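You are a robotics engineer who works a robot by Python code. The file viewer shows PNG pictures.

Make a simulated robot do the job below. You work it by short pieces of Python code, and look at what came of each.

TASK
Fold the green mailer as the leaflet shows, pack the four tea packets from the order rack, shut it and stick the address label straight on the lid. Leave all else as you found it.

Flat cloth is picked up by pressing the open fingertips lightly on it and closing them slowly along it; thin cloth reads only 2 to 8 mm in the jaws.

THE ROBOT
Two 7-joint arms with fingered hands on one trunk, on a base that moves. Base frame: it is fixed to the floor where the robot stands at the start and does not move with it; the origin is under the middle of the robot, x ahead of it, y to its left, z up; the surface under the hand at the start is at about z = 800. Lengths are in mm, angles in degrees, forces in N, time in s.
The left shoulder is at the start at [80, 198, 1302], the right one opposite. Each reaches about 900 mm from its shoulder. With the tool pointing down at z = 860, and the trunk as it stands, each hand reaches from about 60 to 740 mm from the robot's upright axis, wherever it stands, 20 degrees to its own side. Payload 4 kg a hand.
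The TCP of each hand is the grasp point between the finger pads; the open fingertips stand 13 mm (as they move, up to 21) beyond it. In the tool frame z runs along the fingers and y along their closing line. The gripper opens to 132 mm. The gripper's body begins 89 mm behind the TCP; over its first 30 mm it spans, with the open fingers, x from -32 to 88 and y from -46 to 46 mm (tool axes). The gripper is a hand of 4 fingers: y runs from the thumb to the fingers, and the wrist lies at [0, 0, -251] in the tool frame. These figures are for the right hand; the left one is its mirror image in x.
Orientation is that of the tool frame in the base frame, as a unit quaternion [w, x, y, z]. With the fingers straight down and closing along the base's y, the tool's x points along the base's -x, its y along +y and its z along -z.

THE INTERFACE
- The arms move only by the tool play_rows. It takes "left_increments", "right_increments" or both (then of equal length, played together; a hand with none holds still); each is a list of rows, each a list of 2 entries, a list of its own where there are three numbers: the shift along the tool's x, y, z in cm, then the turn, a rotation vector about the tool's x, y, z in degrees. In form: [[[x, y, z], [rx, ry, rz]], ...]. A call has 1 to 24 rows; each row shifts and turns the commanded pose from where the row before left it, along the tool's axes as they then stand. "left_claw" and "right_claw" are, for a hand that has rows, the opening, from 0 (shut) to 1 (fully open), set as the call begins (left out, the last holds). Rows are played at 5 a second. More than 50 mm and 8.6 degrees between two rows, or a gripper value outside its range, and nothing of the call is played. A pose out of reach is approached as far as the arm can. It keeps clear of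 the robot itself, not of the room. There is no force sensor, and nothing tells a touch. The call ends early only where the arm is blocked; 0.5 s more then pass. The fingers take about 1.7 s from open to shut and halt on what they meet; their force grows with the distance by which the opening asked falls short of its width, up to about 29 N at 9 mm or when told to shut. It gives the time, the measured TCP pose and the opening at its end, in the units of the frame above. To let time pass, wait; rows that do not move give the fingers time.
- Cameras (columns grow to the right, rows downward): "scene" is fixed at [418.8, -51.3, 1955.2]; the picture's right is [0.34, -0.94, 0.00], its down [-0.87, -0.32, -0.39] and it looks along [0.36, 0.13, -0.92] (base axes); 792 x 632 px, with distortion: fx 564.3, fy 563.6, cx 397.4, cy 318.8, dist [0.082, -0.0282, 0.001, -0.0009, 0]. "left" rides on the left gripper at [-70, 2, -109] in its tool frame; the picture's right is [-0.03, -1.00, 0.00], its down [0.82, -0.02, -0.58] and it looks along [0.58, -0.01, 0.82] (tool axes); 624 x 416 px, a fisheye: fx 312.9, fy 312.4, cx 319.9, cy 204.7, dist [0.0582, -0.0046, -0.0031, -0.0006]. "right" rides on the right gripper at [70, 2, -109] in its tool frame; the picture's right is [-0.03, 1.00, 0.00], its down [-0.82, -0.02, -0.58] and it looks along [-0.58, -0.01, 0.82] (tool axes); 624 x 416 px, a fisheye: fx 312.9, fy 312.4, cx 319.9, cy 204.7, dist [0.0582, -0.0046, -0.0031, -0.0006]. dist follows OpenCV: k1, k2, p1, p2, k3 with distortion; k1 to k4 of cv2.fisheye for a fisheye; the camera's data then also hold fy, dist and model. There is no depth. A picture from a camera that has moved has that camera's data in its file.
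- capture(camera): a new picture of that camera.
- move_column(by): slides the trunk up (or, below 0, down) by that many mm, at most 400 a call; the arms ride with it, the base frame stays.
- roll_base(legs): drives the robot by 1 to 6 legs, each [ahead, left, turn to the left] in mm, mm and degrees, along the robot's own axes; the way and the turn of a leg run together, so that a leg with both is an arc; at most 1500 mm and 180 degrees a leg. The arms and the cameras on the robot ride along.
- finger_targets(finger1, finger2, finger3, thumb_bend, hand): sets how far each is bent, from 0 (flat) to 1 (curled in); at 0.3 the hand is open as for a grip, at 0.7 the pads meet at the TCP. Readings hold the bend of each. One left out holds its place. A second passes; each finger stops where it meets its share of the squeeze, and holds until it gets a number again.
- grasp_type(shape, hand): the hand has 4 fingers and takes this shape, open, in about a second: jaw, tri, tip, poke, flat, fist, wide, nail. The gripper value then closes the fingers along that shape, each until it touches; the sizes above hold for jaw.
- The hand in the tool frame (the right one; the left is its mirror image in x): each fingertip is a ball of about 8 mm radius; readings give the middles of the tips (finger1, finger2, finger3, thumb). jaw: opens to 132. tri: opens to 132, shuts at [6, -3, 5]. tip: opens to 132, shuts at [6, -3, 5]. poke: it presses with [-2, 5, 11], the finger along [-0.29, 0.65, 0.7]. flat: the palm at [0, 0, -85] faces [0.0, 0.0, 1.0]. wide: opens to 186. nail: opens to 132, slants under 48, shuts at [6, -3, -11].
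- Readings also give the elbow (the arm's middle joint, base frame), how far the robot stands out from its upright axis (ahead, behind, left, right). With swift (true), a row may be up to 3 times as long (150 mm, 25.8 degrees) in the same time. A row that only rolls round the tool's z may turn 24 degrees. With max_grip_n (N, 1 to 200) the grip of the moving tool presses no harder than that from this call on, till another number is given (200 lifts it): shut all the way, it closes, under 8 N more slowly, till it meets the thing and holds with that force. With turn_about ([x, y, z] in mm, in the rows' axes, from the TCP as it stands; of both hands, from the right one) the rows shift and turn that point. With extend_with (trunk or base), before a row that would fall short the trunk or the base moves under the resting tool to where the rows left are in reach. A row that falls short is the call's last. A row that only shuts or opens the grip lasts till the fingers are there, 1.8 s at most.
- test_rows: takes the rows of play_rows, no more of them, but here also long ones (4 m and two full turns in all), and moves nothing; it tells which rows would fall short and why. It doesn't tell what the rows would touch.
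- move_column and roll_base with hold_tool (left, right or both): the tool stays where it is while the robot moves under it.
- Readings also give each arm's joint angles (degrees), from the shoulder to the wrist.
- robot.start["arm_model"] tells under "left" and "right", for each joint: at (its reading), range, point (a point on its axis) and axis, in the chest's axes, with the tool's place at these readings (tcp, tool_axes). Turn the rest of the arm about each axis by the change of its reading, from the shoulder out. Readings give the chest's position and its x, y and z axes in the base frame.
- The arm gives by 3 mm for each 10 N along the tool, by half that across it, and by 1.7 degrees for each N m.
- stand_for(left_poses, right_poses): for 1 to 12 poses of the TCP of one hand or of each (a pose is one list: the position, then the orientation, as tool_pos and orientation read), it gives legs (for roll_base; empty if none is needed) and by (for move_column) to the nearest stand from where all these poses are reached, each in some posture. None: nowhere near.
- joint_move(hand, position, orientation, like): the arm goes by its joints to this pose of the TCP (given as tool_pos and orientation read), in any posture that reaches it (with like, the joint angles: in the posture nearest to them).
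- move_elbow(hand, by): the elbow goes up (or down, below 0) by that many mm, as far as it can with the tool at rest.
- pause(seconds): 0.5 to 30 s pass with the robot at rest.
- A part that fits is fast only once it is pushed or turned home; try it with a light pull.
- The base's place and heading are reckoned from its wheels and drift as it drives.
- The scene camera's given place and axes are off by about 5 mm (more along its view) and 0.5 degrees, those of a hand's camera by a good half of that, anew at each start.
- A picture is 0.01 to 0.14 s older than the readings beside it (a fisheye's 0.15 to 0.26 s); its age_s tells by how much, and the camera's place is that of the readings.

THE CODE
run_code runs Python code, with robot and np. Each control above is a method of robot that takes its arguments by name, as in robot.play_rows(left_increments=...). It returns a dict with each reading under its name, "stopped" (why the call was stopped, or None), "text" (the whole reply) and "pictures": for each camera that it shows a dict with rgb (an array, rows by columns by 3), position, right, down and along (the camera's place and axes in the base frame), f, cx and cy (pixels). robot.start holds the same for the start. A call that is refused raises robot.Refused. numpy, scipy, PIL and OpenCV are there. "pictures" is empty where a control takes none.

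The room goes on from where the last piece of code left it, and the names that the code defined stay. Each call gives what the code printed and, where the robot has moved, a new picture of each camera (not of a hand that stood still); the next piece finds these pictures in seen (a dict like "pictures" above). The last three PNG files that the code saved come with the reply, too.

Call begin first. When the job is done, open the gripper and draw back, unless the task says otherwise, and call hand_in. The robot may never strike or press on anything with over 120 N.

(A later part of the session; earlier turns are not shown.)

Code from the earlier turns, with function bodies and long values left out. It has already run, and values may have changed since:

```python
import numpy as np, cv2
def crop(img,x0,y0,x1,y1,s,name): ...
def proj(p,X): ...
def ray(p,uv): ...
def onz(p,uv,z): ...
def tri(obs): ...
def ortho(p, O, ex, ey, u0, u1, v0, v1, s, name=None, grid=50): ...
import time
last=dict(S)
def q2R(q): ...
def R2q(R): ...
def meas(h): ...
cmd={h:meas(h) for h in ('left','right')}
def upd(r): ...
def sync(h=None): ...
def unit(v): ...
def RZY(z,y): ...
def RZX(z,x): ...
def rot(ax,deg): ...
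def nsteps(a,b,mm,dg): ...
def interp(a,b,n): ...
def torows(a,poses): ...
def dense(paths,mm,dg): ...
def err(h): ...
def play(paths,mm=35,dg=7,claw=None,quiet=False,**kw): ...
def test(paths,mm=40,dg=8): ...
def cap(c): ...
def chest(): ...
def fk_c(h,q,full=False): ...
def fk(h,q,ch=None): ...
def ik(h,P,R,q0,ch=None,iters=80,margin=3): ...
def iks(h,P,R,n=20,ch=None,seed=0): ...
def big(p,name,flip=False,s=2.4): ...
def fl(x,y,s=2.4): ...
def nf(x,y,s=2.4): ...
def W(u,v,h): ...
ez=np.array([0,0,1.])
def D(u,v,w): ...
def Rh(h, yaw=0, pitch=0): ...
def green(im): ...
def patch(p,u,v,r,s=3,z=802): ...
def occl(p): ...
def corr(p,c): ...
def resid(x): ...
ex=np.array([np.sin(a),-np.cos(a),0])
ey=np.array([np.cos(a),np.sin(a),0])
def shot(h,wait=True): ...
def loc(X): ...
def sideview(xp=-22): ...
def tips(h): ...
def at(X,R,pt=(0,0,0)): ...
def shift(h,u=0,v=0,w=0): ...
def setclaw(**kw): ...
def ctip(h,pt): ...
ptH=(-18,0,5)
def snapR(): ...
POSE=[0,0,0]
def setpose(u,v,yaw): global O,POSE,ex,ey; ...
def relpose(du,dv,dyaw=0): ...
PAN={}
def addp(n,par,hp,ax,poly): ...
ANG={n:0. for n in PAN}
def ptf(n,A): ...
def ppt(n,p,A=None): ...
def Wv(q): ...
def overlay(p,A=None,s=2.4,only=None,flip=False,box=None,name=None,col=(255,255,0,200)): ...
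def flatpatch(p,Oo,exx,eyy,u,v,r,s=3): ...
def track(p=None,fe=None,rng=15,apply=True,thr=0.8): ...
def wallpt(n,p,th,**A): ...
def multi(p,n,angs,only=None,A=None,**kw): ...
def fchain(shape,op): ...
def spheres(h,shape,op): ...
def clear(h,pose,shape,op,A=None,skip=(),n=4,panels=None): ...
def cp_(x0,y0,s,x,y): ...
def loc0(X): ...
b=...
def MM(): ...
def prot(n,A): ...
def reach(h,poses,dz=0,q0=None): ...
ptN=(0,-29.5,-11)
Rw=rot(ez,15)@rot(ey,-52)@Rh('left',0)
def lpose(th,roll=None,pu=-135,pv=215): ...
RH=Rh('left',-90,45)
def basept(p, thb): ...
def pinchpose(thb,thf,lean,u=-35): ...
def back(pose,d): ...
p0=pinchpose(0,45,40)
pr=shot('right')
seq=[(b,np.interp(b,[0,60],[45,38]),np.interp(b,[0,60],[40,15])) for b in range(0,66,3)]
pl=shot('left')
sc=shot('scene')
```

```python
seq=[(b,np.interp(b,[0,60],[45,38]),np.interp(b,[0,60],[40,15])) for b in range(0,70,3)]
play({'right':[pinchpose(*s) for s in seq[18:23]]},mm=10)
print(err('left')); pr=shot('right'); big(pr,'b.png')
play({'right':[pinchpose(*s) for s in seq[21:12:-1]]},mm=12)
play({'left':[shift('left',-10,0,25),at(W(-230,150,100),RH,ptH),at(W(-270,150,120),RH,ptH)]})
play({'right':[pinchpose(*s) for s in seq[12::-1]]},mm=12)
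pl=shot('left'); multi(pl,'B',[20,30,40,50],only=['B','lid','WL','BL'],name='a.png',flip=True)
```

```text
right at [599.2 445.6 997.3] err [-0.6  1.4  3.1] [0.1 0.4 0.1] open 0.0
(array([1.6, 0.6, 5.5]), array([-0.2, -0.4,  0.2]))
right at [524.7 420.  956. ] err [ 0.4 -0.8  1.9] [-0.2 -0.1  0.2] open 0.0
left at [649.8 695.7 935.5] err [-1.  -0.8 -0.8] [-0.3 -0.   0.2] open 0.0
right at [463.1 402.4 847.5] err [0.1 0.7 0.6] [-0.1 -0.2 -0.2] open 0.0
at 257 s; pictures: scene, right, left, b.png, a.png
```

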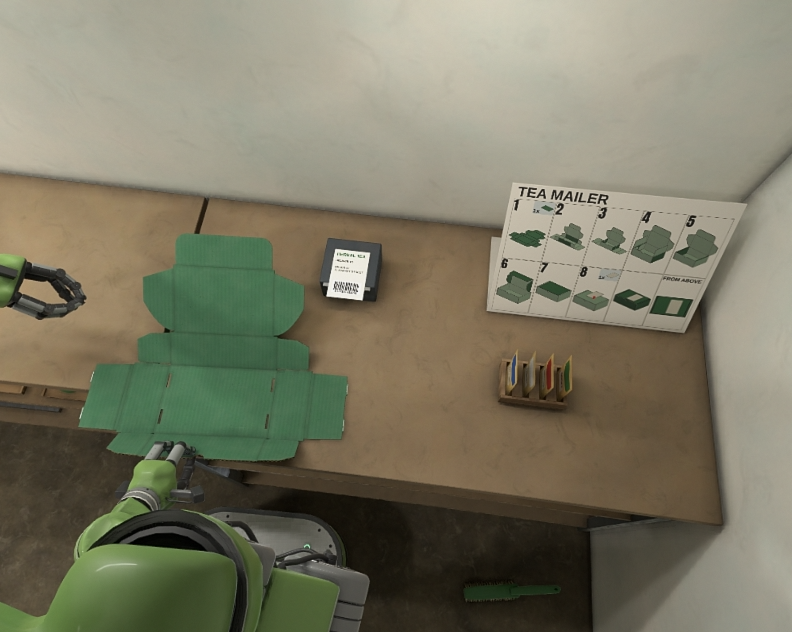

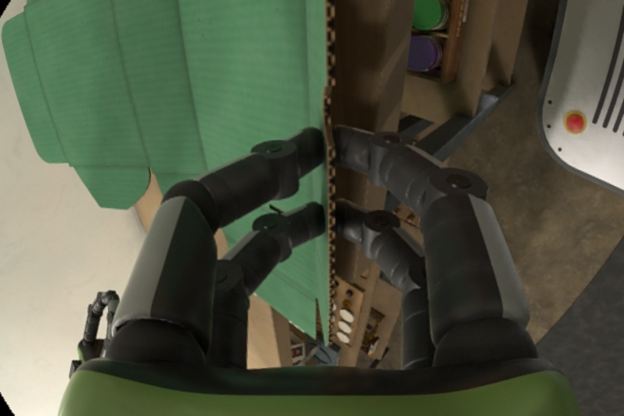

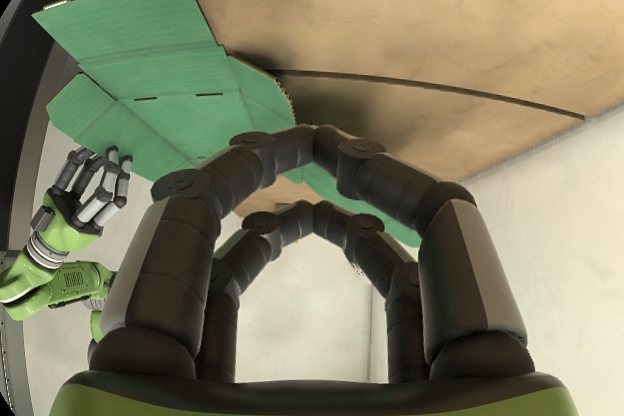

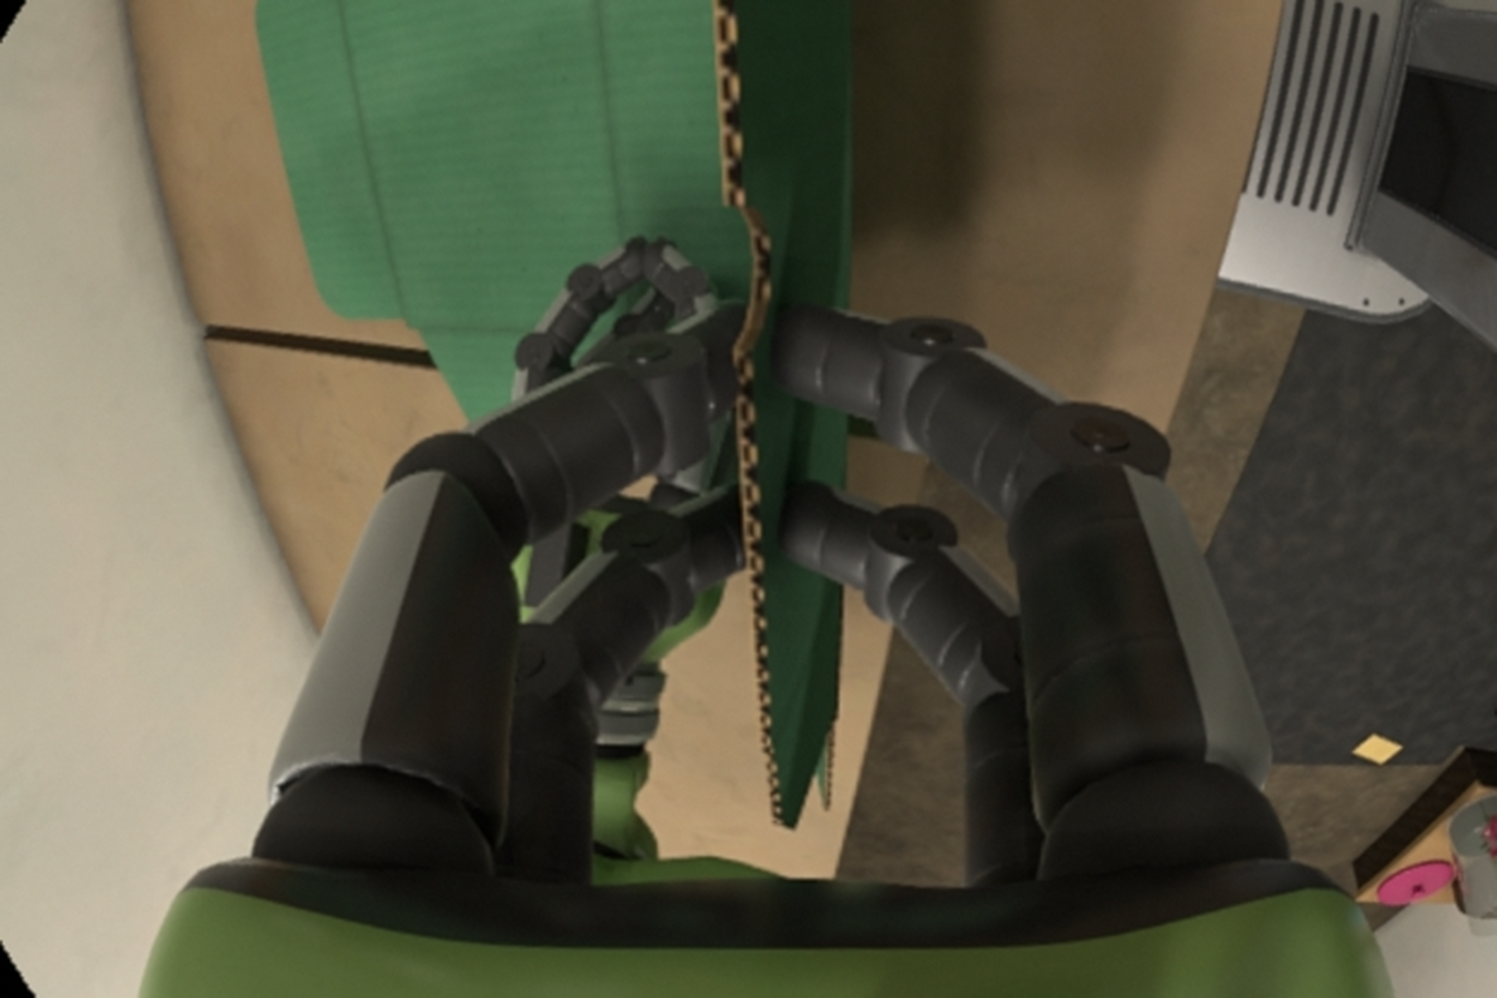

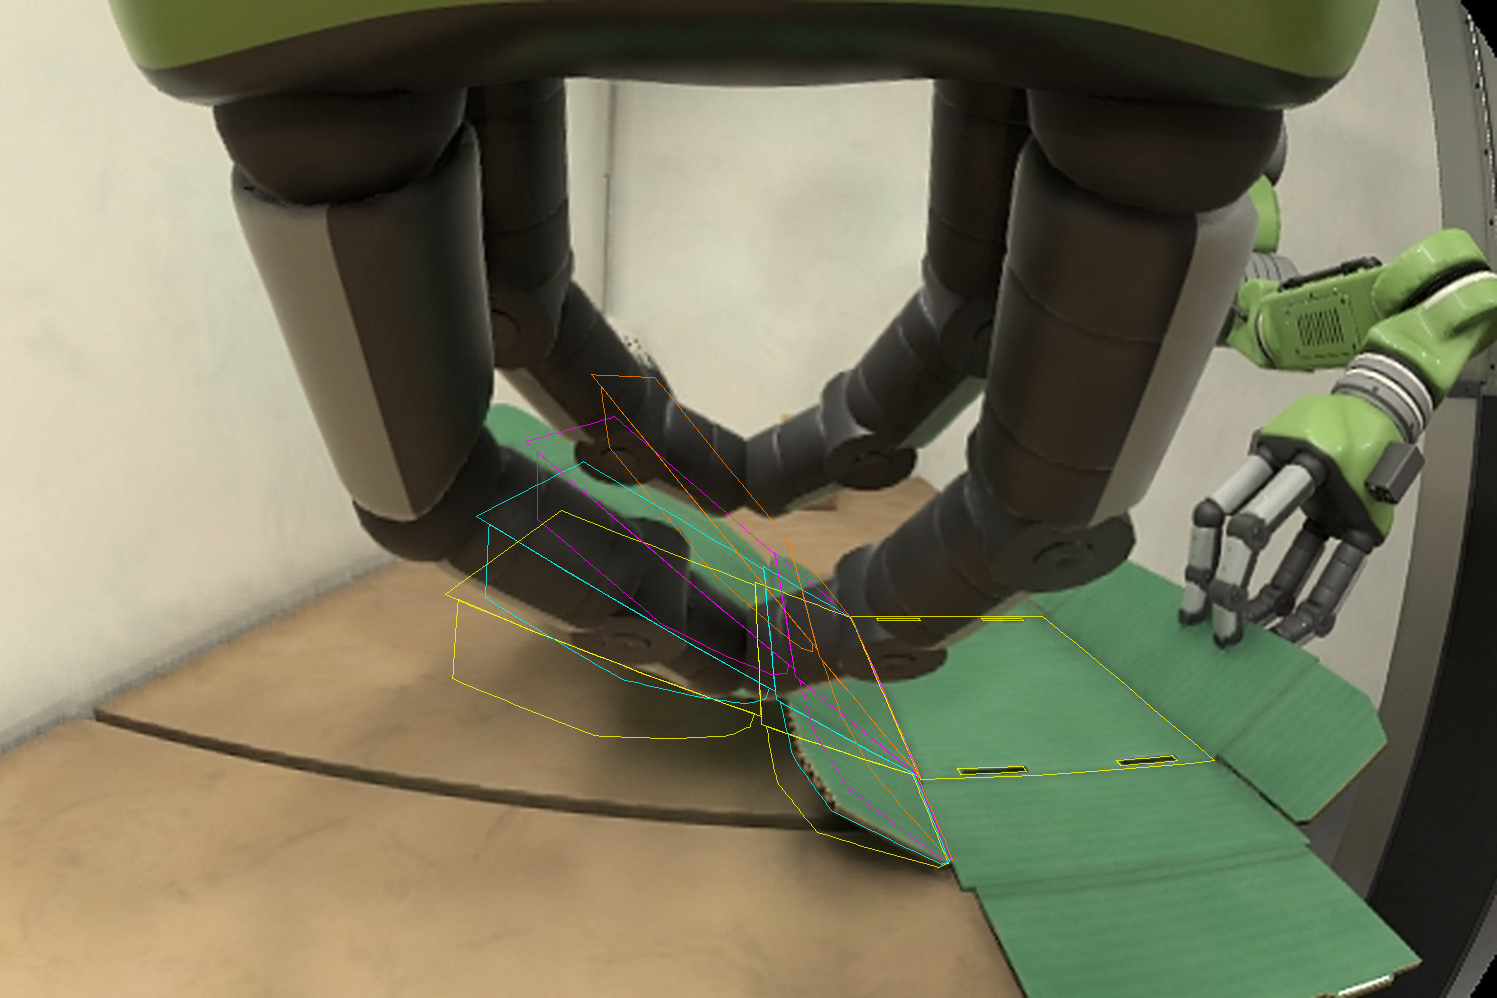

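```python
from scipy.optimize import minimize
def masks(p):
    a=cv2.GaussianBlur(p['rgb'].astype(np.float32),(0,0),0.6); R,G,B=a[...,0],a[...,1],a[...,2]; s=R+G+B+10
    g=(G-R)/s; m=np.clip((g+0.01)/0.13,0,1)   # 0 table, 1 card
    robotg=((R-B)/s>0.06)&((G-R)/s>0.04)
    dark=(s<130)|((np.abs(G-R)/s<0.025)&(np.abs(G-B)/s<0.025)&(s<400))
    unk=cv2.dilate(cv2.morphologyEx((robotg|dark).astype(np.uint8),cv2.MORPH_OPEN,np.ones((3,3),np.uint8)),np.ones((5,5),np.uint8))>0
    return m,~unk
def render(p,A,ss=2):
    H,W_=p['rgb'].shape[:2]; im=np.zeros((H*ss,W_*ss),np.uint8)
    for n in PAN:
        P=ppt(n,PAN[n][3]-np.array([0,0,1]),A); k=3 if p['model']!='fisheye' else 8
        L=np.concatenate([np.linspace(P[i],P[(i+1)%len(P)],k,endpoint=False) for i in range(len(P))])
        uv=proj(p,Wv(L))
        if np.abs(uv).max()>5000: continue
        cv2.fillPoly(im,[np.round(((uv+.5)*ss-.5)*16).astype(np.int32)],255,cv2.LINE_8,4)
    return cv2.resize(im,(W_,H),interpolation=cv2.INTER_AREA).astype(np.float32)/255
def fit(ps,names,pose=True,apply=True,step=4):
    ms=[masks(p) for p in ps]; P0=list(POSE); 
    x0=np.array([ANG[n] for n in names]+(P0 if pose else []),float); sc_=np.array([1.]*len(names)+([.5,.5,.2] if pose else []))
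    def f(z):
        x=x0+z*sc_
        if pose: setpose(*x[len(names):])
        A=dict(zip(names,x))
        return np.concatenate([cv2.GaussianBlur((render(p,A)-m)*k,(0,0),2)[::2,::2].ravel() for p,(m,k) in zip(ps,ms)])
    z=np.zeros(len(x0))
    for st in (step,step,2,2,1,1):
        r=f(z); J=np.stack([(f(z+st*e)-f(z-st*e))/(2*st) for e in np.eye(len(z))],1)
        dz=-np.linalg.solve(J.T@J+0.02*np.eye(len(z)),J.T@r); z=z+np.clip(dz,-2.5*st,2.5*st)
    x=x0+z*sc_; sig=1/np.sqrt(np.diag(J.T@J)+1e-6)*sc_*0.5
    print('fit',{n:(round(float(v),1),round(float(s),1)) for n,v,s in zip(list(names)+['u','v','yaw'],x,sig)})
    if apply:
        ANG.update(dict(zip(names,map(float,x))))
        if pose: setpose(*map(float,x[len(names):]))
    else: setpose(*P0)
ANG['B']=33
play({'left':[(cmd['left'][0]+D(-10,0,20),Rw)]},quiet=True)
upd(robot.grasp_type(shape='nail',hand='left')); setclaw(left=0.33); upd(robot.pause(seconds=0.5))
sc=shot('scene'); pl=shot('left')
t=time.time(); fit([sc,pl],['B','lid','F']); print(time.time()-t)
overlay(sc,s=4,box=(50,200,400,500),name='a.png'); overlay(pl,name='b.png')
```

```text
fit {'B': (32.1, 0.1), 'lid': (-0.0, 0.1), 'F': (47.6, 0.4), 'u': (2.3, 0.2), 'v': (-75.0, 0.1), 'yaw': (0.1, 0.0)}
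2.315955400466919
at 265 s; pictures: scene, left, a.png, b.png
```

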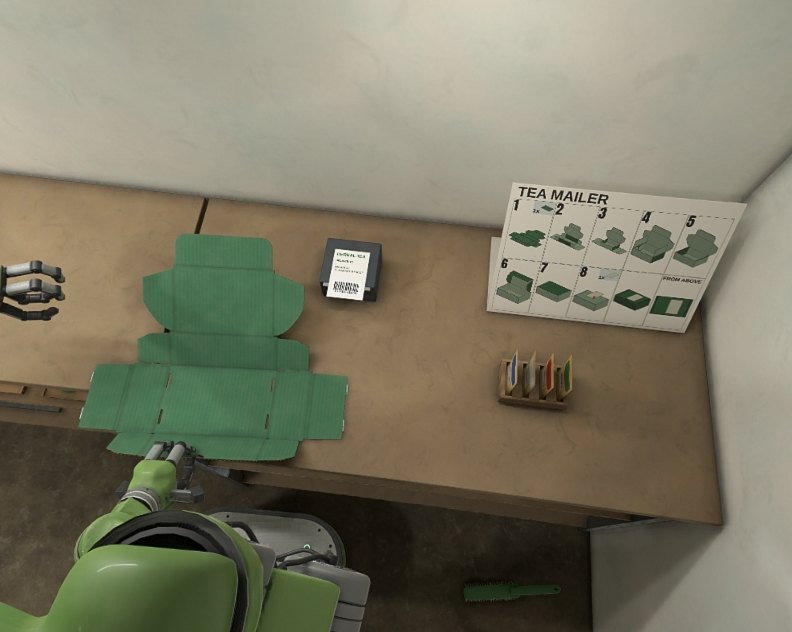

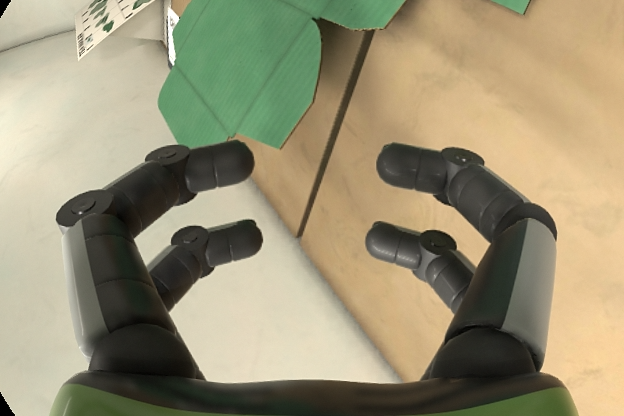

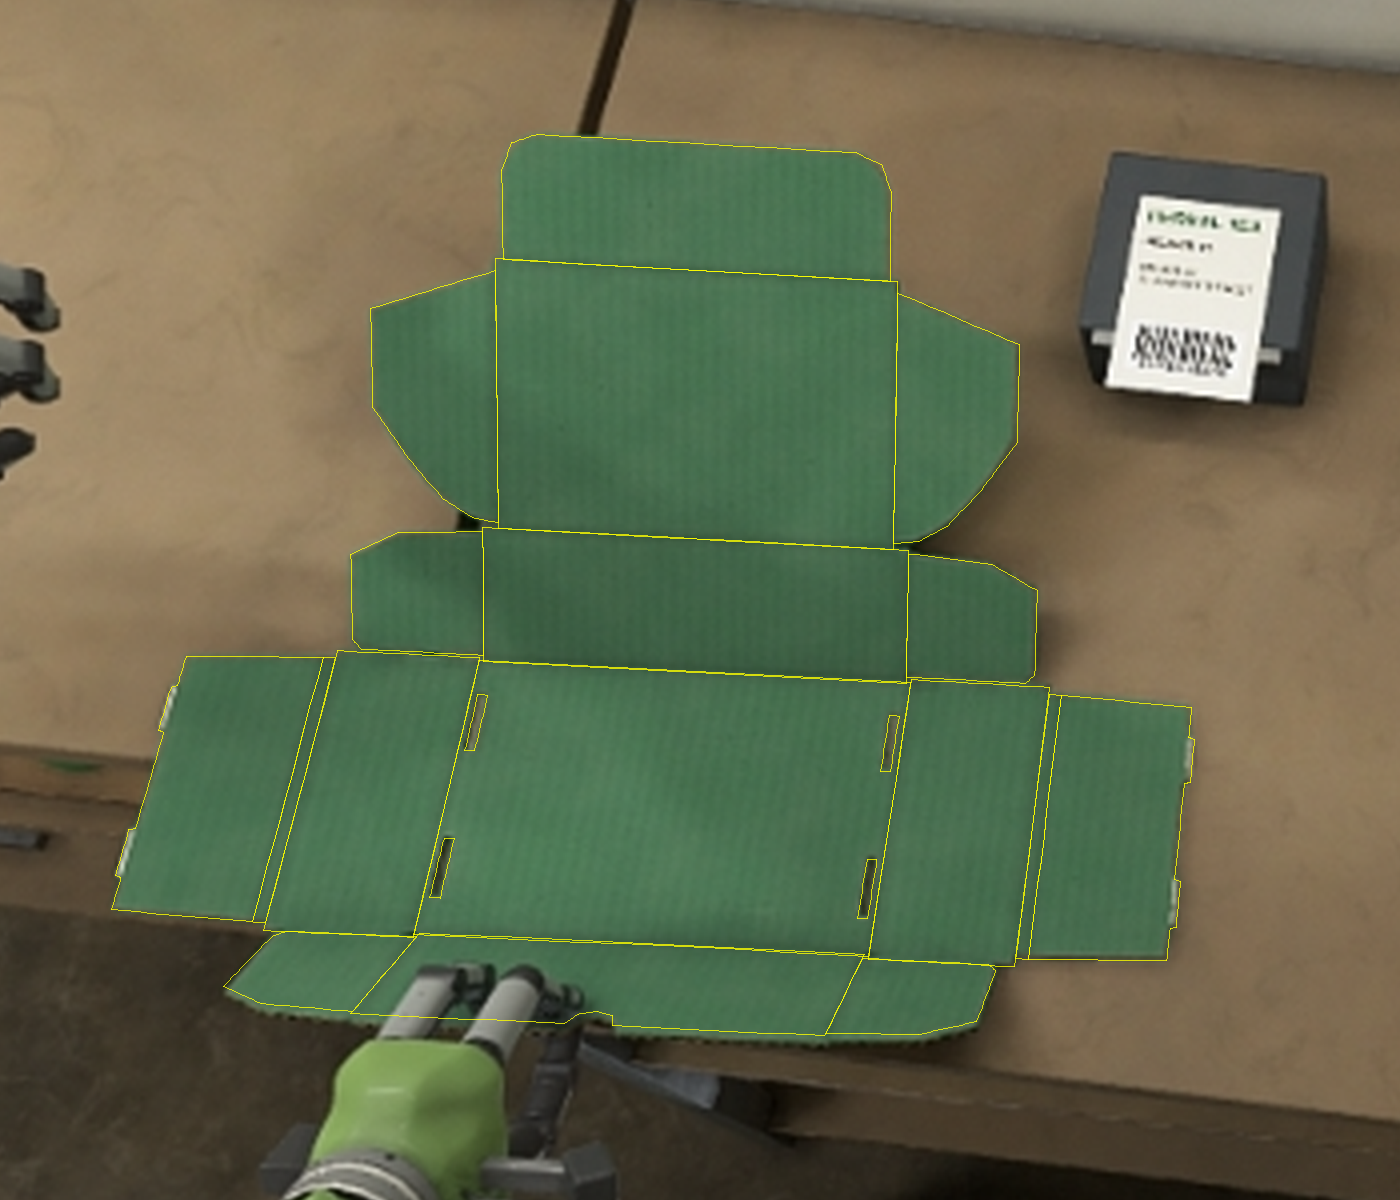

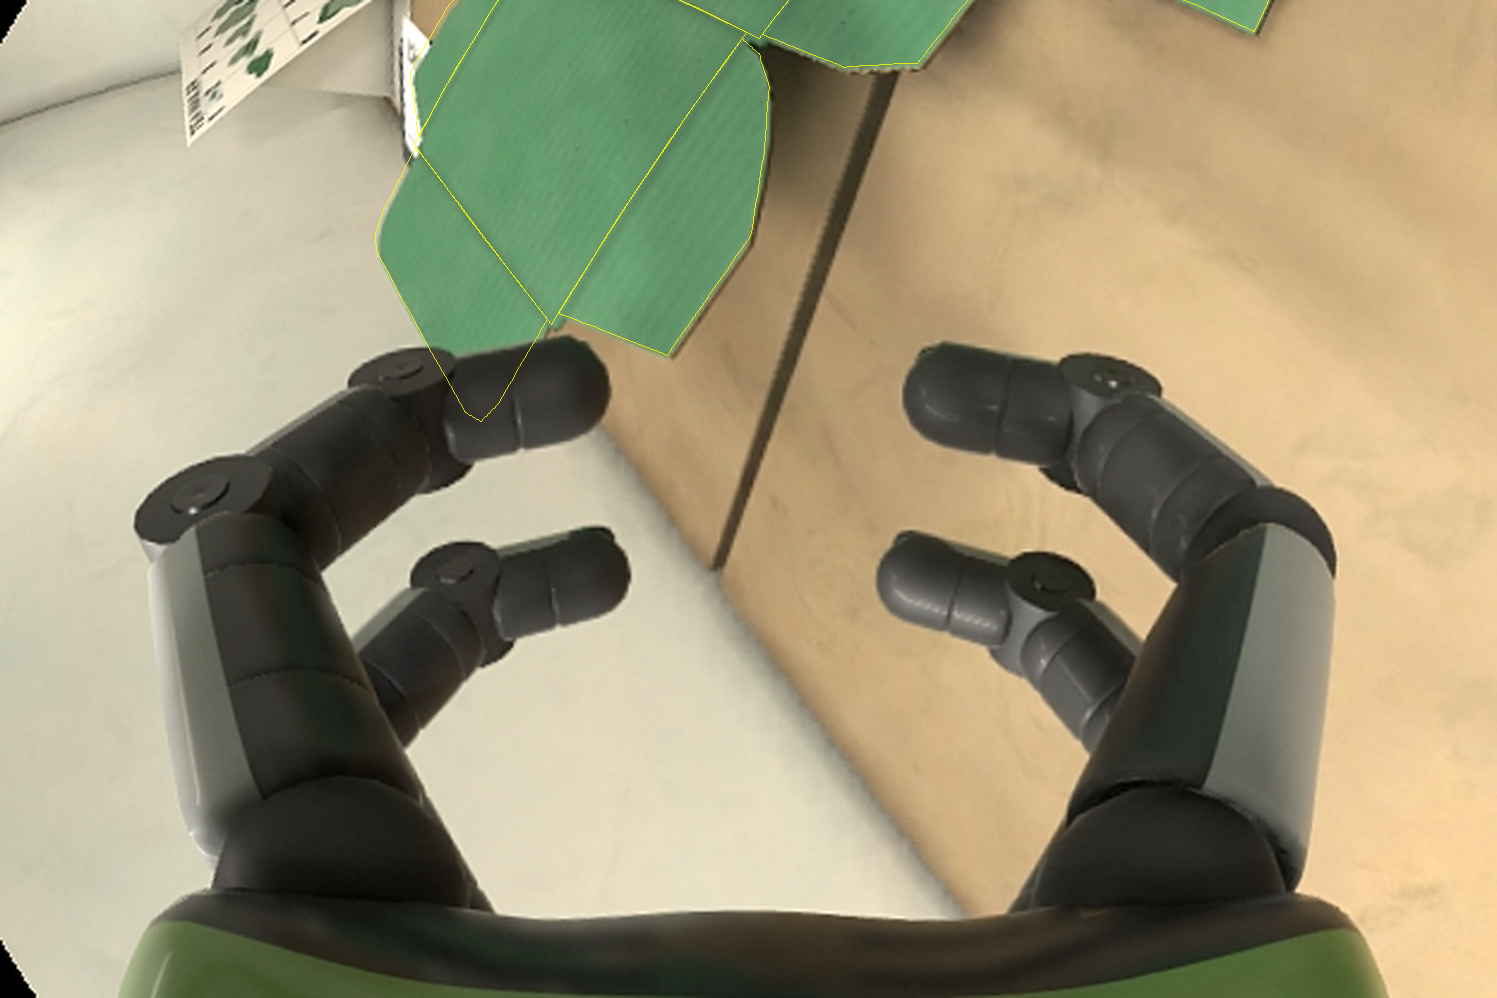

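```python
def lowest(h,R,shape,op):
    S_,N=spheres(h,shape,op); z=(S_[:,:3]@R.T)[:,2]-S_[:,3]; k=np.argmin(z); return S_[k,:3],S_[k,3],N[k]
def leanR(h,az,lean,roll):
    # hand body lies toward azimuth az (0=+u, 90=+v), lean from the vertical; roll = yaw before leaning
    d=np.cos(np.radians(az))*ex+np.sin(np.radians(az))*ey
    return rot(np.cross(ez,d),lean)@Rh(h,roll)
def holdpose(h,u,v,R,shape='jaw',op=0,press=0):
    pt,r,nm=lowest(h,R,shape,op); return at(W(u,v,2+r+(1.5 if 'tip' in nm else 0)-press),R,pt),nm
res=[]
for az in (-90,-70,-50,-30):
  for lean in (35,45,55):
    for roll in (0,45,90,135,180):
      for v in (-30,-15):
        R=leanR('right',az,lean,roll); pose,nm=holdpose('right',20,v,R)
        c=clear('right',pose,'jaw',0,{'B':125,'lid':8,'F':45},n=1,panels=['B','lid','tuck','WR','BR','F','FR'],skip=('table',))
        c2=clear('right',pose,'jaw',0,{'F':45},n=1,panels=['base','OR'],skip=('f1','f2','f3','th'))
        res.append((min(c[0][0],c2[0][0]),az,lean,roll,v,nm,c[0][1]))
res.sort(reverse=True)
for r in res[:14]:
    pose,nm=holdpose('right',20,r[4],leanR('right',*r[1:4])); print(r,reach('right',[pose]))
```

```text
(12.4, -90, 45, 0, -30, 'f1tip', 'cam-F') [(0.1, [-57, -28, 17, 98, 119, 75, 134])]
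(10.1, -70, 45, 0, -30, 'thtip', 'palm-lid') [(0.1, [-46, -33, 15, 104, 143, 54, 129])]
(8.7, -90, 55, 0, -15, 'f1tip', 'cam-F') [(0.0, [-61, -26, 13, 95, 107, 70, 149])]
(8.5, -90, 45, 90, -30, 'f1b', 'f3a-lid') [(0.0, [-58, -28, 26, 88, 118, 75, 46])]
(4.2, -70, 55, 0, -15, 'thtip', 'cam-F') [(0.1, [-46, -32, 10, 102, 133, 39, 147])]
(4.1, -70, 45, 90, -30, 'f1b', 'palm-lid') [(0.1, [-47, -35, 24, 95, 142, 53, 41])]
(4.1, -90, 55, 90, -15, 'f1b', 'f3a-lid') [(0.1, [-61, -26, 22, 85, 106, 70, 60])]
(3.9, -90, 55, 0, -30, 'f1tip', 'palm-F') [(0.0, [-64, -28, 13, 96, 105, 73, 150])]
(3.5, -50, 55, 90, -30, 'f1b', 'f3a-lid') [(22.0, [-38, -63, 72, 54, 161, 9, 52])]
(2.7, -50, 55, 0, -30, 'thb', 'cam-F') [(23.3, [-41, -16, -23, 119, 161, 29, 132])]
(1.3, -70, 55, 0, -30, 'thtip', 'palm-F') [(0.2, [-50, -33, 9, 103, 128, 41, 152])]
(-0.0, -30, 55, 135, -30, 'f1b', 'palm-lid') [(66.7, [-43, -63, 72, 50, 161, 2, 22])]
(-0.4, -70, 55, 90, -15, 'f1b', 'f3a-lid') [(0.0, [-47, -34, 19, 94, 131, 39, 59])]
(-1.2, -90, 45, 45, -30, 'f1b', 'palm-lid') [(0.2, [-55, -28, 21, 94, 120, 73, 88])]
at 265 s; pictures: none, as the robot has not moved
```

```python
def lidR(th,a,b):
    z=np.cos(np.radians(a))*(np.cos(np.radians(b))*ex+np.sin(np.radians(b))*ey)-np.sin(np.radians(a))*ez
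    return rot(ex,th)@RZY(z,-ez)      # +y fingers are behind the lid
ptB=(0,29.5,-11)
def lpose(th,pu=-133,pv=218,w=-8):
    a=np.interp(th,[30,90,130],[35,25,15]); b=np.interp(th,[30,90,130],[15,-10,-25])
    return at(Wv(ppt('lid',(pu,pv,w),{'B':th,'lid':0})),lidR(th,a,b),ptB)
ths=(30,50,70,90,110,130,140)
for th in ths: print(th,clear('left',lpose(th),'nail',44,{'B':th},skip=('tip-WL','c-WL'),n=2))
q0=np.array(last['left_joint angles']); q0[6]+=180
for r in reach('left',[lpose(th) for th in ths],q0=q0): print(r)
pre=lpose(30,pu=-215,w=-16)
mid=(pre[0]+D(-20,-20,40),cmd['left'][1])
for sg in (1,-1):
    path=[mid,(mid[0],mid[1]@rot([0,0,1],sg*90)),(mid[0],pre[1]),pre]
    print(sg,test({'left':path})[:200])
```

```text
30 [(9.6, 'f2b-WL'), (10.1, 'f1b-WL')]
50 [(11.5, 'f1b-WL'), (11.5, 'f2b-WL')]
70 [(13.2, 'f1b-WL'), (13.3, 'f2b-WL')]
90 [(11.8, 'f1a-WL'), (15.0, 'f1b-WL')]
110 [(10.4, 'f1a-WL'), (17.5, 'f1b-WL')]
130 [(9.0, 'f3a-FL'), (9.1, 'f1a-WL')]
140 [(-10.0, 'f3a-FL'), (-10.0, 'tha-FL')]
(0.0, [20, -2, 43, 31, 96, -85, 72])
(0.0, [24, -11, 46, 40, 106, -95, 55])
(0.1, [28, -20, 48, 49, 113, -105, 38])
(0.1, [32, -27, 48, 57, 117, -113, 20])
(0.0, [38, -32, 45, 62, 121, -121, 0])
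(0.0, [45, -35, 39, 65, 121, -126, -24])
(0.0, [49, -31, 33, 60, 126, -131, -37])
1 left hand would fall short: row 3, 4 (row 3: joint 7 at its end (1 is at the shoulder); short by 2.0 mm and 84.0 degrees; another posture of the arm reaches the last pose; with extend_with the robot l
-1 every row is in reach
left fingertips at the last pose, as now bent (base frame): [[732.0, 675.0, 868.0], [706.0, 657.0, 851.0], [699.0, 621.0, 898.0], [726.0, 638.0, 915.0]]
at 265 s; pictures: scene
```

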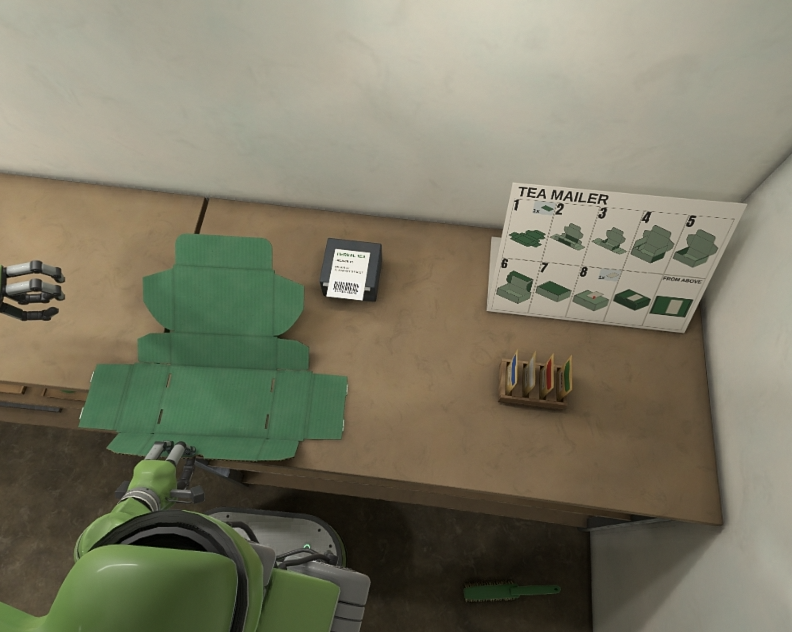

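```python
path=[mid,(mid[0],mid[1]@rot([0,0,1],-90)),(mid[0],pre[1]),pre]
play({'left':path},dg=8)
play({'left':[lpose(31,w=-14),lpose(32,w=-9)]},mm=15)
setclaw(right=0.25)
play({'right':[back(cmd['right'],50)]},quiet=True)
RHr=Rh('right',90,35)
pH,nm=holdpose('right',60,-5,RHr,press=4); print(nm,clear('right',pH,'jaw',0,{'B':85,'lid':15},skip=('tip-base','table','c-base')))
play({'right':[(pH[0]+D(-30,-80,90),RHr),(pH[0]+D(0,0,30),RHr)]},claw={'right':0},quiet=True)
sc=shot('scene'); fit([sc],['B','F'])
pH,nm=holdpose('right',60,-5,RHr,press=4)
play({'right':[pH]},mm=6); print(tips('right').tolist())
```

```text
left at [723.3 641.3 879.3] err [0.6 0.  1. ] [-0.  -0.1 -0.2] open 42.0
left at [741.1 560.6 890. ] err [ 1.3 -0.2  1.2] [-0.2 -0.1  0. ] open 42.0
f1tip [(5.5, 'f1b-base'), (5.5, 'thb-base'), (15.8, 'wrist-WR'), (16.3, 'neck-WR')]
fit {'B': (31.7, 0.4), 'F': (46.7, 0.6), 'u': (1.1, 0.3), 'v': (-74.6, 0.2), 'yaw': (0.4, 0.1)}
right at [498.3 367.9 879.8] err [-99.6  11.8  57.9] [ -5.6 -12.1  -3.1] open 0.0
[[22.2, -96.2, 67.7], [-10.8, -92.9, 82.6], [-9.7, -84.8, 85.3], [23.2, -87.2, 67.8]]
at 279 s; pictures: scene, right, left
```

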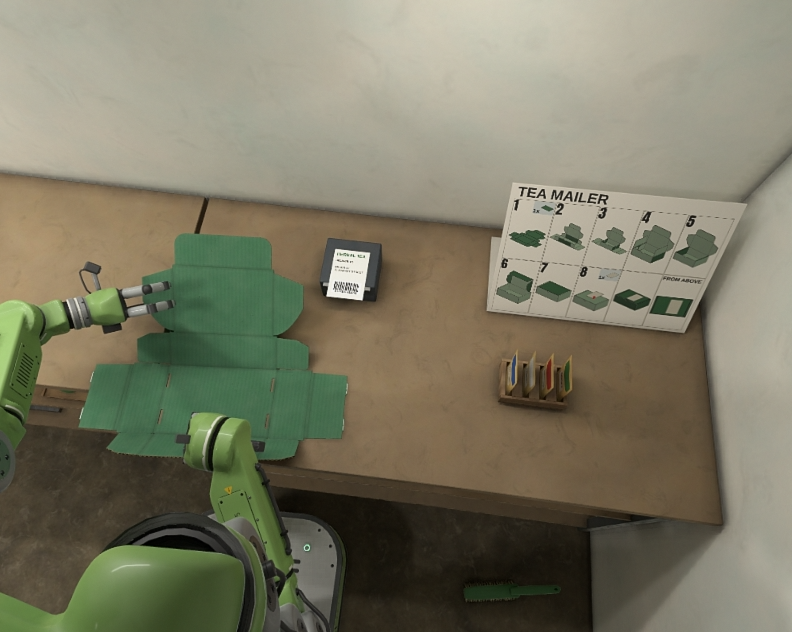

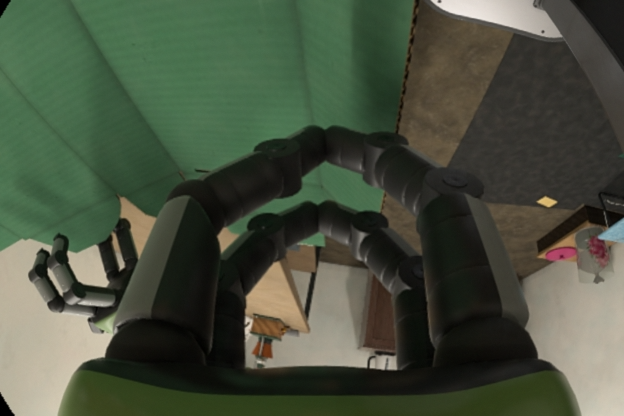

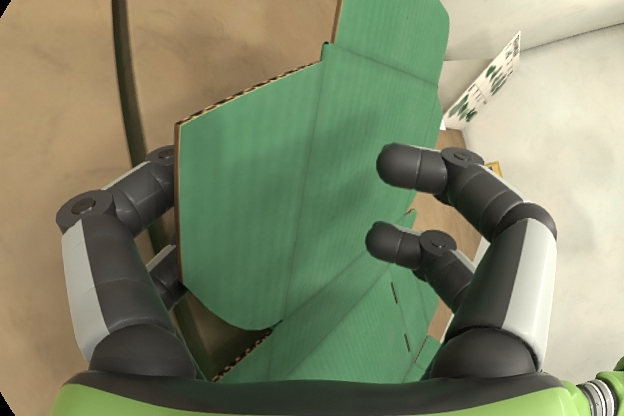

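```python
print(last['right_joint angles'], last['text'][:300])
class Halt(Exception): pass
def play(paths,mm=35,dg=7,claw=None,quiet=False,tol=14,check=True,**kw):
    out=dense(paths,mm,dg); hs=list(out); N=len(out[hs[0]]); r=None
    if check and N>1:
        st=int(np.ceil(N/24)); idx=sorted(set(list(range(N-1,-1,-st))))
        t=robot.test_rows(**{h+'_increments':torows(cmd[h],[out[h][i] for i in idx]) for h in hs})['text']
        if 'short' in t: raise Halt('NOT PLAYED: '+t[:700])
    for i in range(0,N,24):
        args=dict(kw)
        for h in hs:
            args[h+'_increments']=torows(cmd[h],out[h][i:i+24])
            if claw and h in claw and i==0: args[h+'_claw']=claw[h]
        r=upd(robot.play_rows(**args))
        for h in hs: cmd[h]=out[h][i:i+24][-1]
        extra=r['text'].split('time:')[0].strip()
        bad=[h for h in hs if np.linalg.norm(err(h)[0])>tol or np.linalg.norm(err(h)[1])>5]
        if extra: print('MSG',extra[:400])
        if r.get('stopped') or bad:
            for h in hs: print(h,'err',err(h),last[h+'_joint angles'])
            for h in (bad or hs): sync(h)
            raise Halt(r['text'][:500])
    if not quiet:
        for h in hs: print(h,'at',loc(meas(h)[0]),'err',np.round(MM().T@err(h)[0],1),err(h)[1],'open',last[h+'_opening'])
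    return True
sync('right')
for lean,az,roll in ((35,0,90),(25,0,90),(30,-30,90),(20,-20,90)):
    R=leanR('right',az,lean,roll); pH,nm=holdpose('right',60,-5,R,press=4)
    print(lean,az,reach('right',[pH]),[q.round(0).tolist() for q in iks('right',pH[0],pH[1],n=6)],clear('right',pH,'jaw',0,{'B':85,'lid':15},skip=('tip-base','table','c-base','b-base'),n=2))
```

```text
[-28.4, -28.7, 11.5, 126.0, 164.9, 105.2, -4.7] time: 279.5
left_tool_pos: [741.1, 560.6, 890.0]
left_orientation: [0.364, -0.1, 0.822, -0.426]
left_opening: 42.0
left_shape: nail
left_bend: [0.61, 0.61, 0.61, 0.45]
left_fingertips: [[-17.5, 29.9, -11.1], [17.9, 30.8, -11.3], [17.8, -29.2, -10.7], [-18.1, -30.4, -10.8]]
left_joint angles: [19.7, 
35 0 [(33.8, [-10, 14, -23, 113, 161, 130, -35])] [[-6.0, -32.0, 64.0, 53.0, 66.0, -102.0, -148.0]] [(15.8, 'wrist-WR'), (16.3, 'neck-WR')]
25 0 [(6.0, [-14, 10, -23, 117, 161, 122, -26])] [[-13.0, -34.0, 64.0, 59.0, 56.0, -103.0, -139.0]] [(15.8, 'wrist-tuck'), (25.7, 'wrist-WR')]
30 -30 [(25.8, [-20, 2, -23, 125, 161, 104, -13])] [[-15.0, -39.0, 53.0, 78.0, 47.0, -85.0, -147.0]] [(24.1, 'f1a-base'), (32.0, 'f1a-F')]
20 -20 [(0.0, [-19, -10, 10, 102, 160, 111, -18])] [[-19.0, -36.0, 62.0, 65.0, 45.0, -96.0, -136.0]] [(16.8, 'wrist-tuck'), (31.0, 'palm-lid')]
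at 279 s; pictures: none, as the robot has not moved
```

```python
def branches(h,pose,n=14):
    out={}
    for q in iks(h,pose[0],pose[1],n=n):
        k=('+' if q[5]>0 else '-')+('a' if q[4]>0 else 'b'); m=min(164-abs(q[4]),172-abs(q[6]),164-abs(q[5]))
        if k not in out or m>out[k][0]: out[k]=(round(m),q.round(0).astype(int).tolist())
    return out
for h,sg in (('right',1),('left',-1)):
  for nm,az,lean in (('vert',0,0),('out45',0,45),('out75',0,75),('front45',-90,45),('in30',180,30),('outback',40,35)):
    R=leanR(h,az if sg==1 else 180-az,lean,sg*60); print(h,nm,{k:v[1][4:] for k,v in branches(h,(W(sg*100,20,60),R)).items()})
```

```text
right vert {'-a': [35, -109, -97]}
right out45 {'-a': [82, -115, -123]}
right out75 {'+b': [-160, 134, -39], '-a': [114, -129, -131]}
right front45 {'-b': [-16, -57, -89]}
right in30 {'-a': [16, -119, -75], '+a': [87, 155, -11]}
right outback {'-a': [75, -131, -100]}
left vert {'-a': [36, -111, -100]}
left out45 {'-a': [83, -118, -127]}
left out75 {'-a': [110, -129, -142]}
left front45 {'-b': [-12, -55, -95]}
left in30 {'-a': [15, -118, -77]}
left outback {'-a': [74, -132, -104]}
at 279 s; pictures: none, as the robot has not moved
```

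```python
play({'right':[shift('right',0,0,60),(W(150,-100,190),rot(ex,15)@Rh('right',70)),(W(400,-40,200),rot(ex,20)@Rh('right',60))]})
tg=(W(400,-20,220),rot(ex,20)@Rh('right',60))
b=branches('right',tg); print(b)
qq=[v[1] for k,v in b.items() if k[0]=='-'][0]
r=upd(robot.joint_move(hand='right',position=tg[0].tolist(),orientation=R2q(tg[1]),like=qq)); print(r['text'][:200])
cmd['right']=tg; print(err('right'),last['right_joint angles'])
```

```text
Traceback (most recent call last):
  File "code57", line 2, in <module>
    play({'right':[shift('right',0,0,60),(W(150,-100,190),rot(ex,15)@Rh('right',70)),(W(400,-40,200),rot(ex,20)@Rh('right',60))]})
    ~~~~^^^^^^^^^^^^^^^^^^^^^^^^^^^^^^^^^^^^^^^^^^^^^^^^^^^^^^^^^^^^^^^^^^^^^^^^^^^^^^^^^^^^^^^^^^^^^^^^^^^^^^^^^^^^^^^^^^^^^^^^^^
  File "code55", line 9, in play
    if 'short' in t: raise Halt('NOT PLAYED: '+t[:700])
                     ^^^^^^^^^^^^^^^^^^^^^^^^^^^^^^^^^^
Halt: NOT PLAYED: right hand would fall short: row 10 (row 10: the arm would meet the robot's body; short by 11.0 mm and 0.0 degrees; another posture of the arm reaches the last pose; with extend_with the robot looks for a place from which the rows are in reach)
right fingertips at the last pose, as now bent (base frame): [[653.0, -8.0, 991.0], [664.0, 26.0, 998.0], [672.0, 24.0, 1001.0], [661.0, -11.0, 994.0]]
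at 279 s; pictures: scene
```

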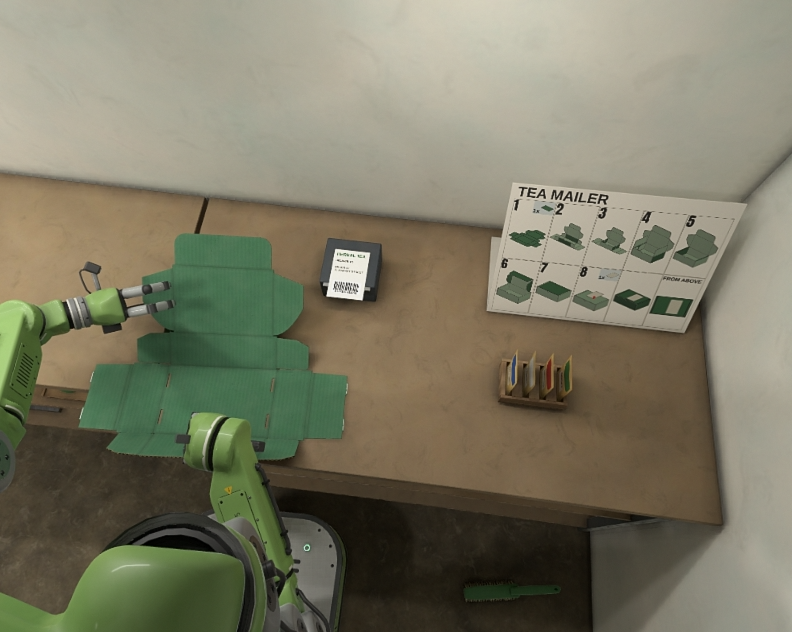

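```python
play({'right':[(cmd['right'][0]+D(0,20,50),rot(ex,5)@Rh('right',85,10)),(W(150,0,160),Rh('right',70)),(W(400,40,200),rot(ex,15)@Rh('right',60))]})
tg=(W(420,40,230),rot(ex,20)@Rh('right',60))
b=branches('right',tg); print(b)
qq=[v[1] for k,v in b.items() if k[0]=='-'][0]
r=upd(robot.joint_move(hand='right',position=tg[0].tolist(),orientation=R2q(tg[1]),like=qq)); print(r['text'][:200])
cmd['right']=tg; print(err('right'),last['right_joint angles'])
```

```text
right at [400.2  38.2 199.6] err [ 0.2 -1.7 -0.4] [ 0.1  0.  -0.2] open 0.0
{'-a': (28, [34, -36, 89, 59, 51, -118, -144])}
time: 288.9
left_tool_pos: [741.0, 560.6, 889.8]
left_orientation: [0.364, -0.1, 0.822, -0.426]
left_opening: 42.0
left_shape: nail
left_bend: [0.61, 0.61, 0.61, 0.45]
left_fingertips: [[-17.5, 29.9, 
(array([-0.7, -1.2, -0.3]), array([ 0.1,  0. , -0.2])) [35.4, -27.7, 69.6, 76.5, 57.8, -127.0, -138.5]
at 289 s; pictures: scene, right
```

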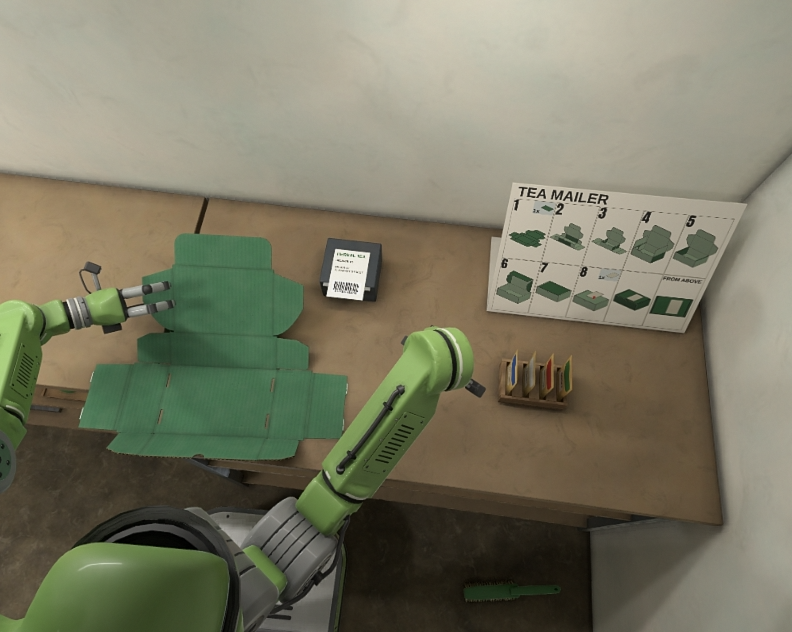

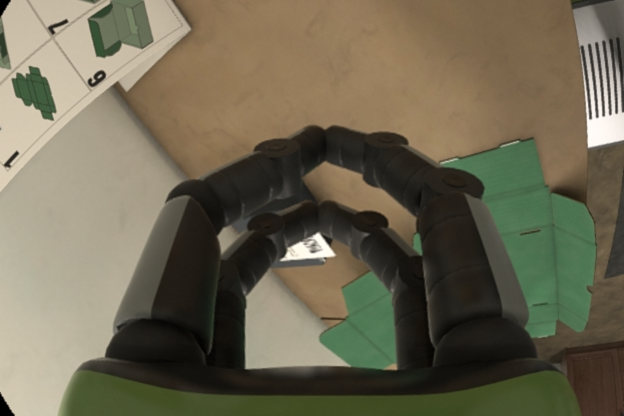

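```python
RHr=leanR('right',-15,35,85)
pH,nm=holdpose('right',60,-5,RHr,press=4); print(nm,clear('right',pH,'jaw',0,{'B':85,'lid':15},skip=('tip-base','table','c-base','b-base')))
play({'right':[(pH[0]+D(60,0,100),RHr),(pH[0]+D(0,0,20),RHr)]})
play({'right':[pH]},mm=6); print(tips('right').tolist())
play({'left':[lpose(th) for th in range(35,91,5)]},mm=14)
sc=shot('scene'); pr=shot('right'); pl=shot('left')
ANG.update(B=82,lid=10,WL=8)
fit([sc,pr,pl],['B','lid','WL','F'])
overlay(sc,s=4,box=(50,200,400,500),name='a.png'); overlay(pr,name='b.png')
```

```text
f1tip [(26.8, 'f1a-base'), (33.0, 'tha-B'), (33.3, 'f3a-B'), (34.0, 'palm-lid')]
STOPPED: stopped in row 9 (right hand): the arm was blocked (arm near the robot's body); the commanded pose is now the measured one
right err (array([  59.3, -148.7,  114.9]), array([-8.2, -3.3, -9.6])) [17.5, -42.0, 65.8, 82.6, 69.7, -123.0, -138.2]
Traceback (most recent call last):
  File "code59", line 4, in <module>
    play({'right':[(pH[0]+D(60,0,100),RHr),(pH[0]+D(0,0,20),RHr)]})
    ~~~~^^^^^^^^^^^^^^^^^^^^^^^^^^^^^^^^^^^^^^^^^^^^^^^^^^^^^^^^^^^
  File "code55", line 23, in play
    raise Halt(r['text'][:500])
Halt: time: 291.0
left_tool_pos: [741.2, 560.4, 889.9]
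left_orientation: [0.364, -0.1, 0.822, -0.426]
left_opening: 42.0
left_shape: nail
left_bend: [0.61, 0.61, 0.61, 0.45]
left_fingertips: [[-17.5, 29.9, -11.1], [17.9, 30.8, -11.3], [17.8, -29.2, -10.7], [-18.1, -30.4, -10.8]]
left_joint angles: [19.7, -1.7, 34.6, 40.5, 96.9, -85.1, 69.7]
left_elbow: [330.7, 558.7, 1105.7]
right_tool_pos: [657.2, 206.9, 957.3]
right_orientation: [-0.206, 0.709, -0.665, -0.113]
right_opening: 0.0
right_shape: jaw
rig
at 291 s; pictures: scene, right
```

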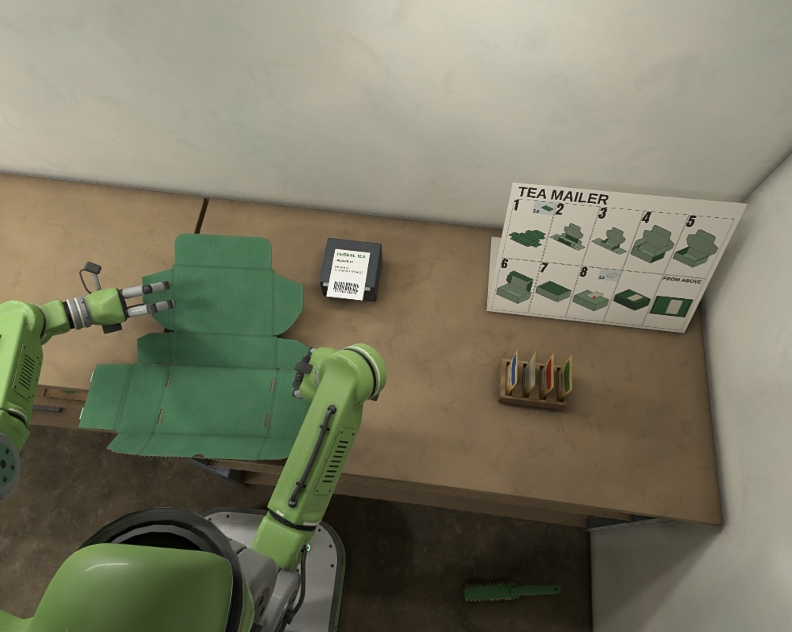

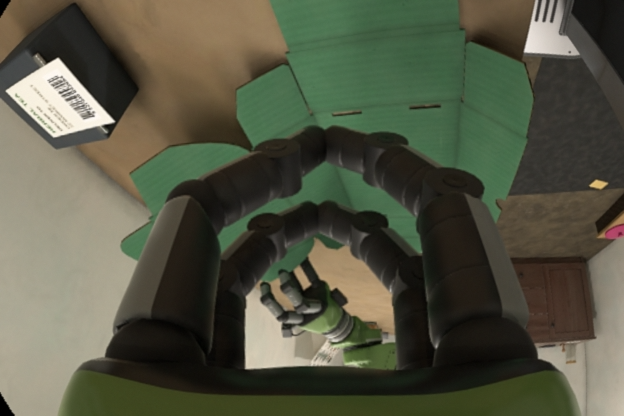

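```python
c,C=chest(); ch=(c-85*C[:,0],C)
print(ik('left',*cmd['left'],last['left_joint angles'],ch))
play({'left':[lpose(31,w=-16)]},quiet=True)
r=upd(robot.roll_base(legs=[[-85,0,0]],hold_tool='both')); print(r['text'])
print(err('left'),err('right'))
```

```text
(array([ 16.55316725,  37.28151864,   6.09237778,  16.4793751 ,
        99.80114536, -77.47062724,  54.19235701]), 0.06829138872820416)
time: 294.7
left_tool_pos: [742.7, 564.4, 882.7]
left_orientation: [0.36, -0.11, 0.822, -0.426]
left_opening: 42.0
left_shape: nail
left_bend: [0.61, 0.61, 0.61, 0.45]
left_fingertips: [[-17.5, 29.9, -11.1], [17.9, 30.8, -11.3], [17.8, -29.2, -10.7], [-18.1, -30.4, -10.8]]
left_joint angles: [16.4, 26.6, 16.1, 23.3, 97.8, -78.4, 61.3]
left_elbow: [332.6, 583.4, 1142.7]
right_tool_pos: [654.4, 206.8, 958.5]
right_orientation: [-0.206, 0.708, -0.666, -0.111]
right_opening: 0.0
right_shape: jaw
right_bend: [0.71, 0.72, 0.71, 0.7]
right_fingertips: [[18.3, 6.9, 3.3], [-17.8, 2.6, 5.1], [-17.7, -5.9, 3.7], [19.4, -2.0, 4.4]]
right_joint angles: [13.9, -24.3, 63.5, 68.4, 68.5, -121.7, -135.4]
right_elbow: [309.5, 90.8, 1129.2]
trunk travel left (down, up): [-799.0, 41.0]
robot x, y, heading: [116.4, 263.8, 14.5]
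stands out: [714.0, 275.0, 391.0, 348.0]
chest position: [135.4, 264.4, 1390.7]
chest axes: [[0.9688, 0.2475, -0.0132], [-0.2476, 0.9689, -0.0002], [0.0127, 0.0035, 0.9999]]
(array([-1.4, -0.2,  2.1]), array([-0.3, -0.2,  0. ])) (array([-2.8, -0.1,  1.2]), array([-0.1, -0.1, -0.2]))
at 295 s; pictures: scene, right, left
```

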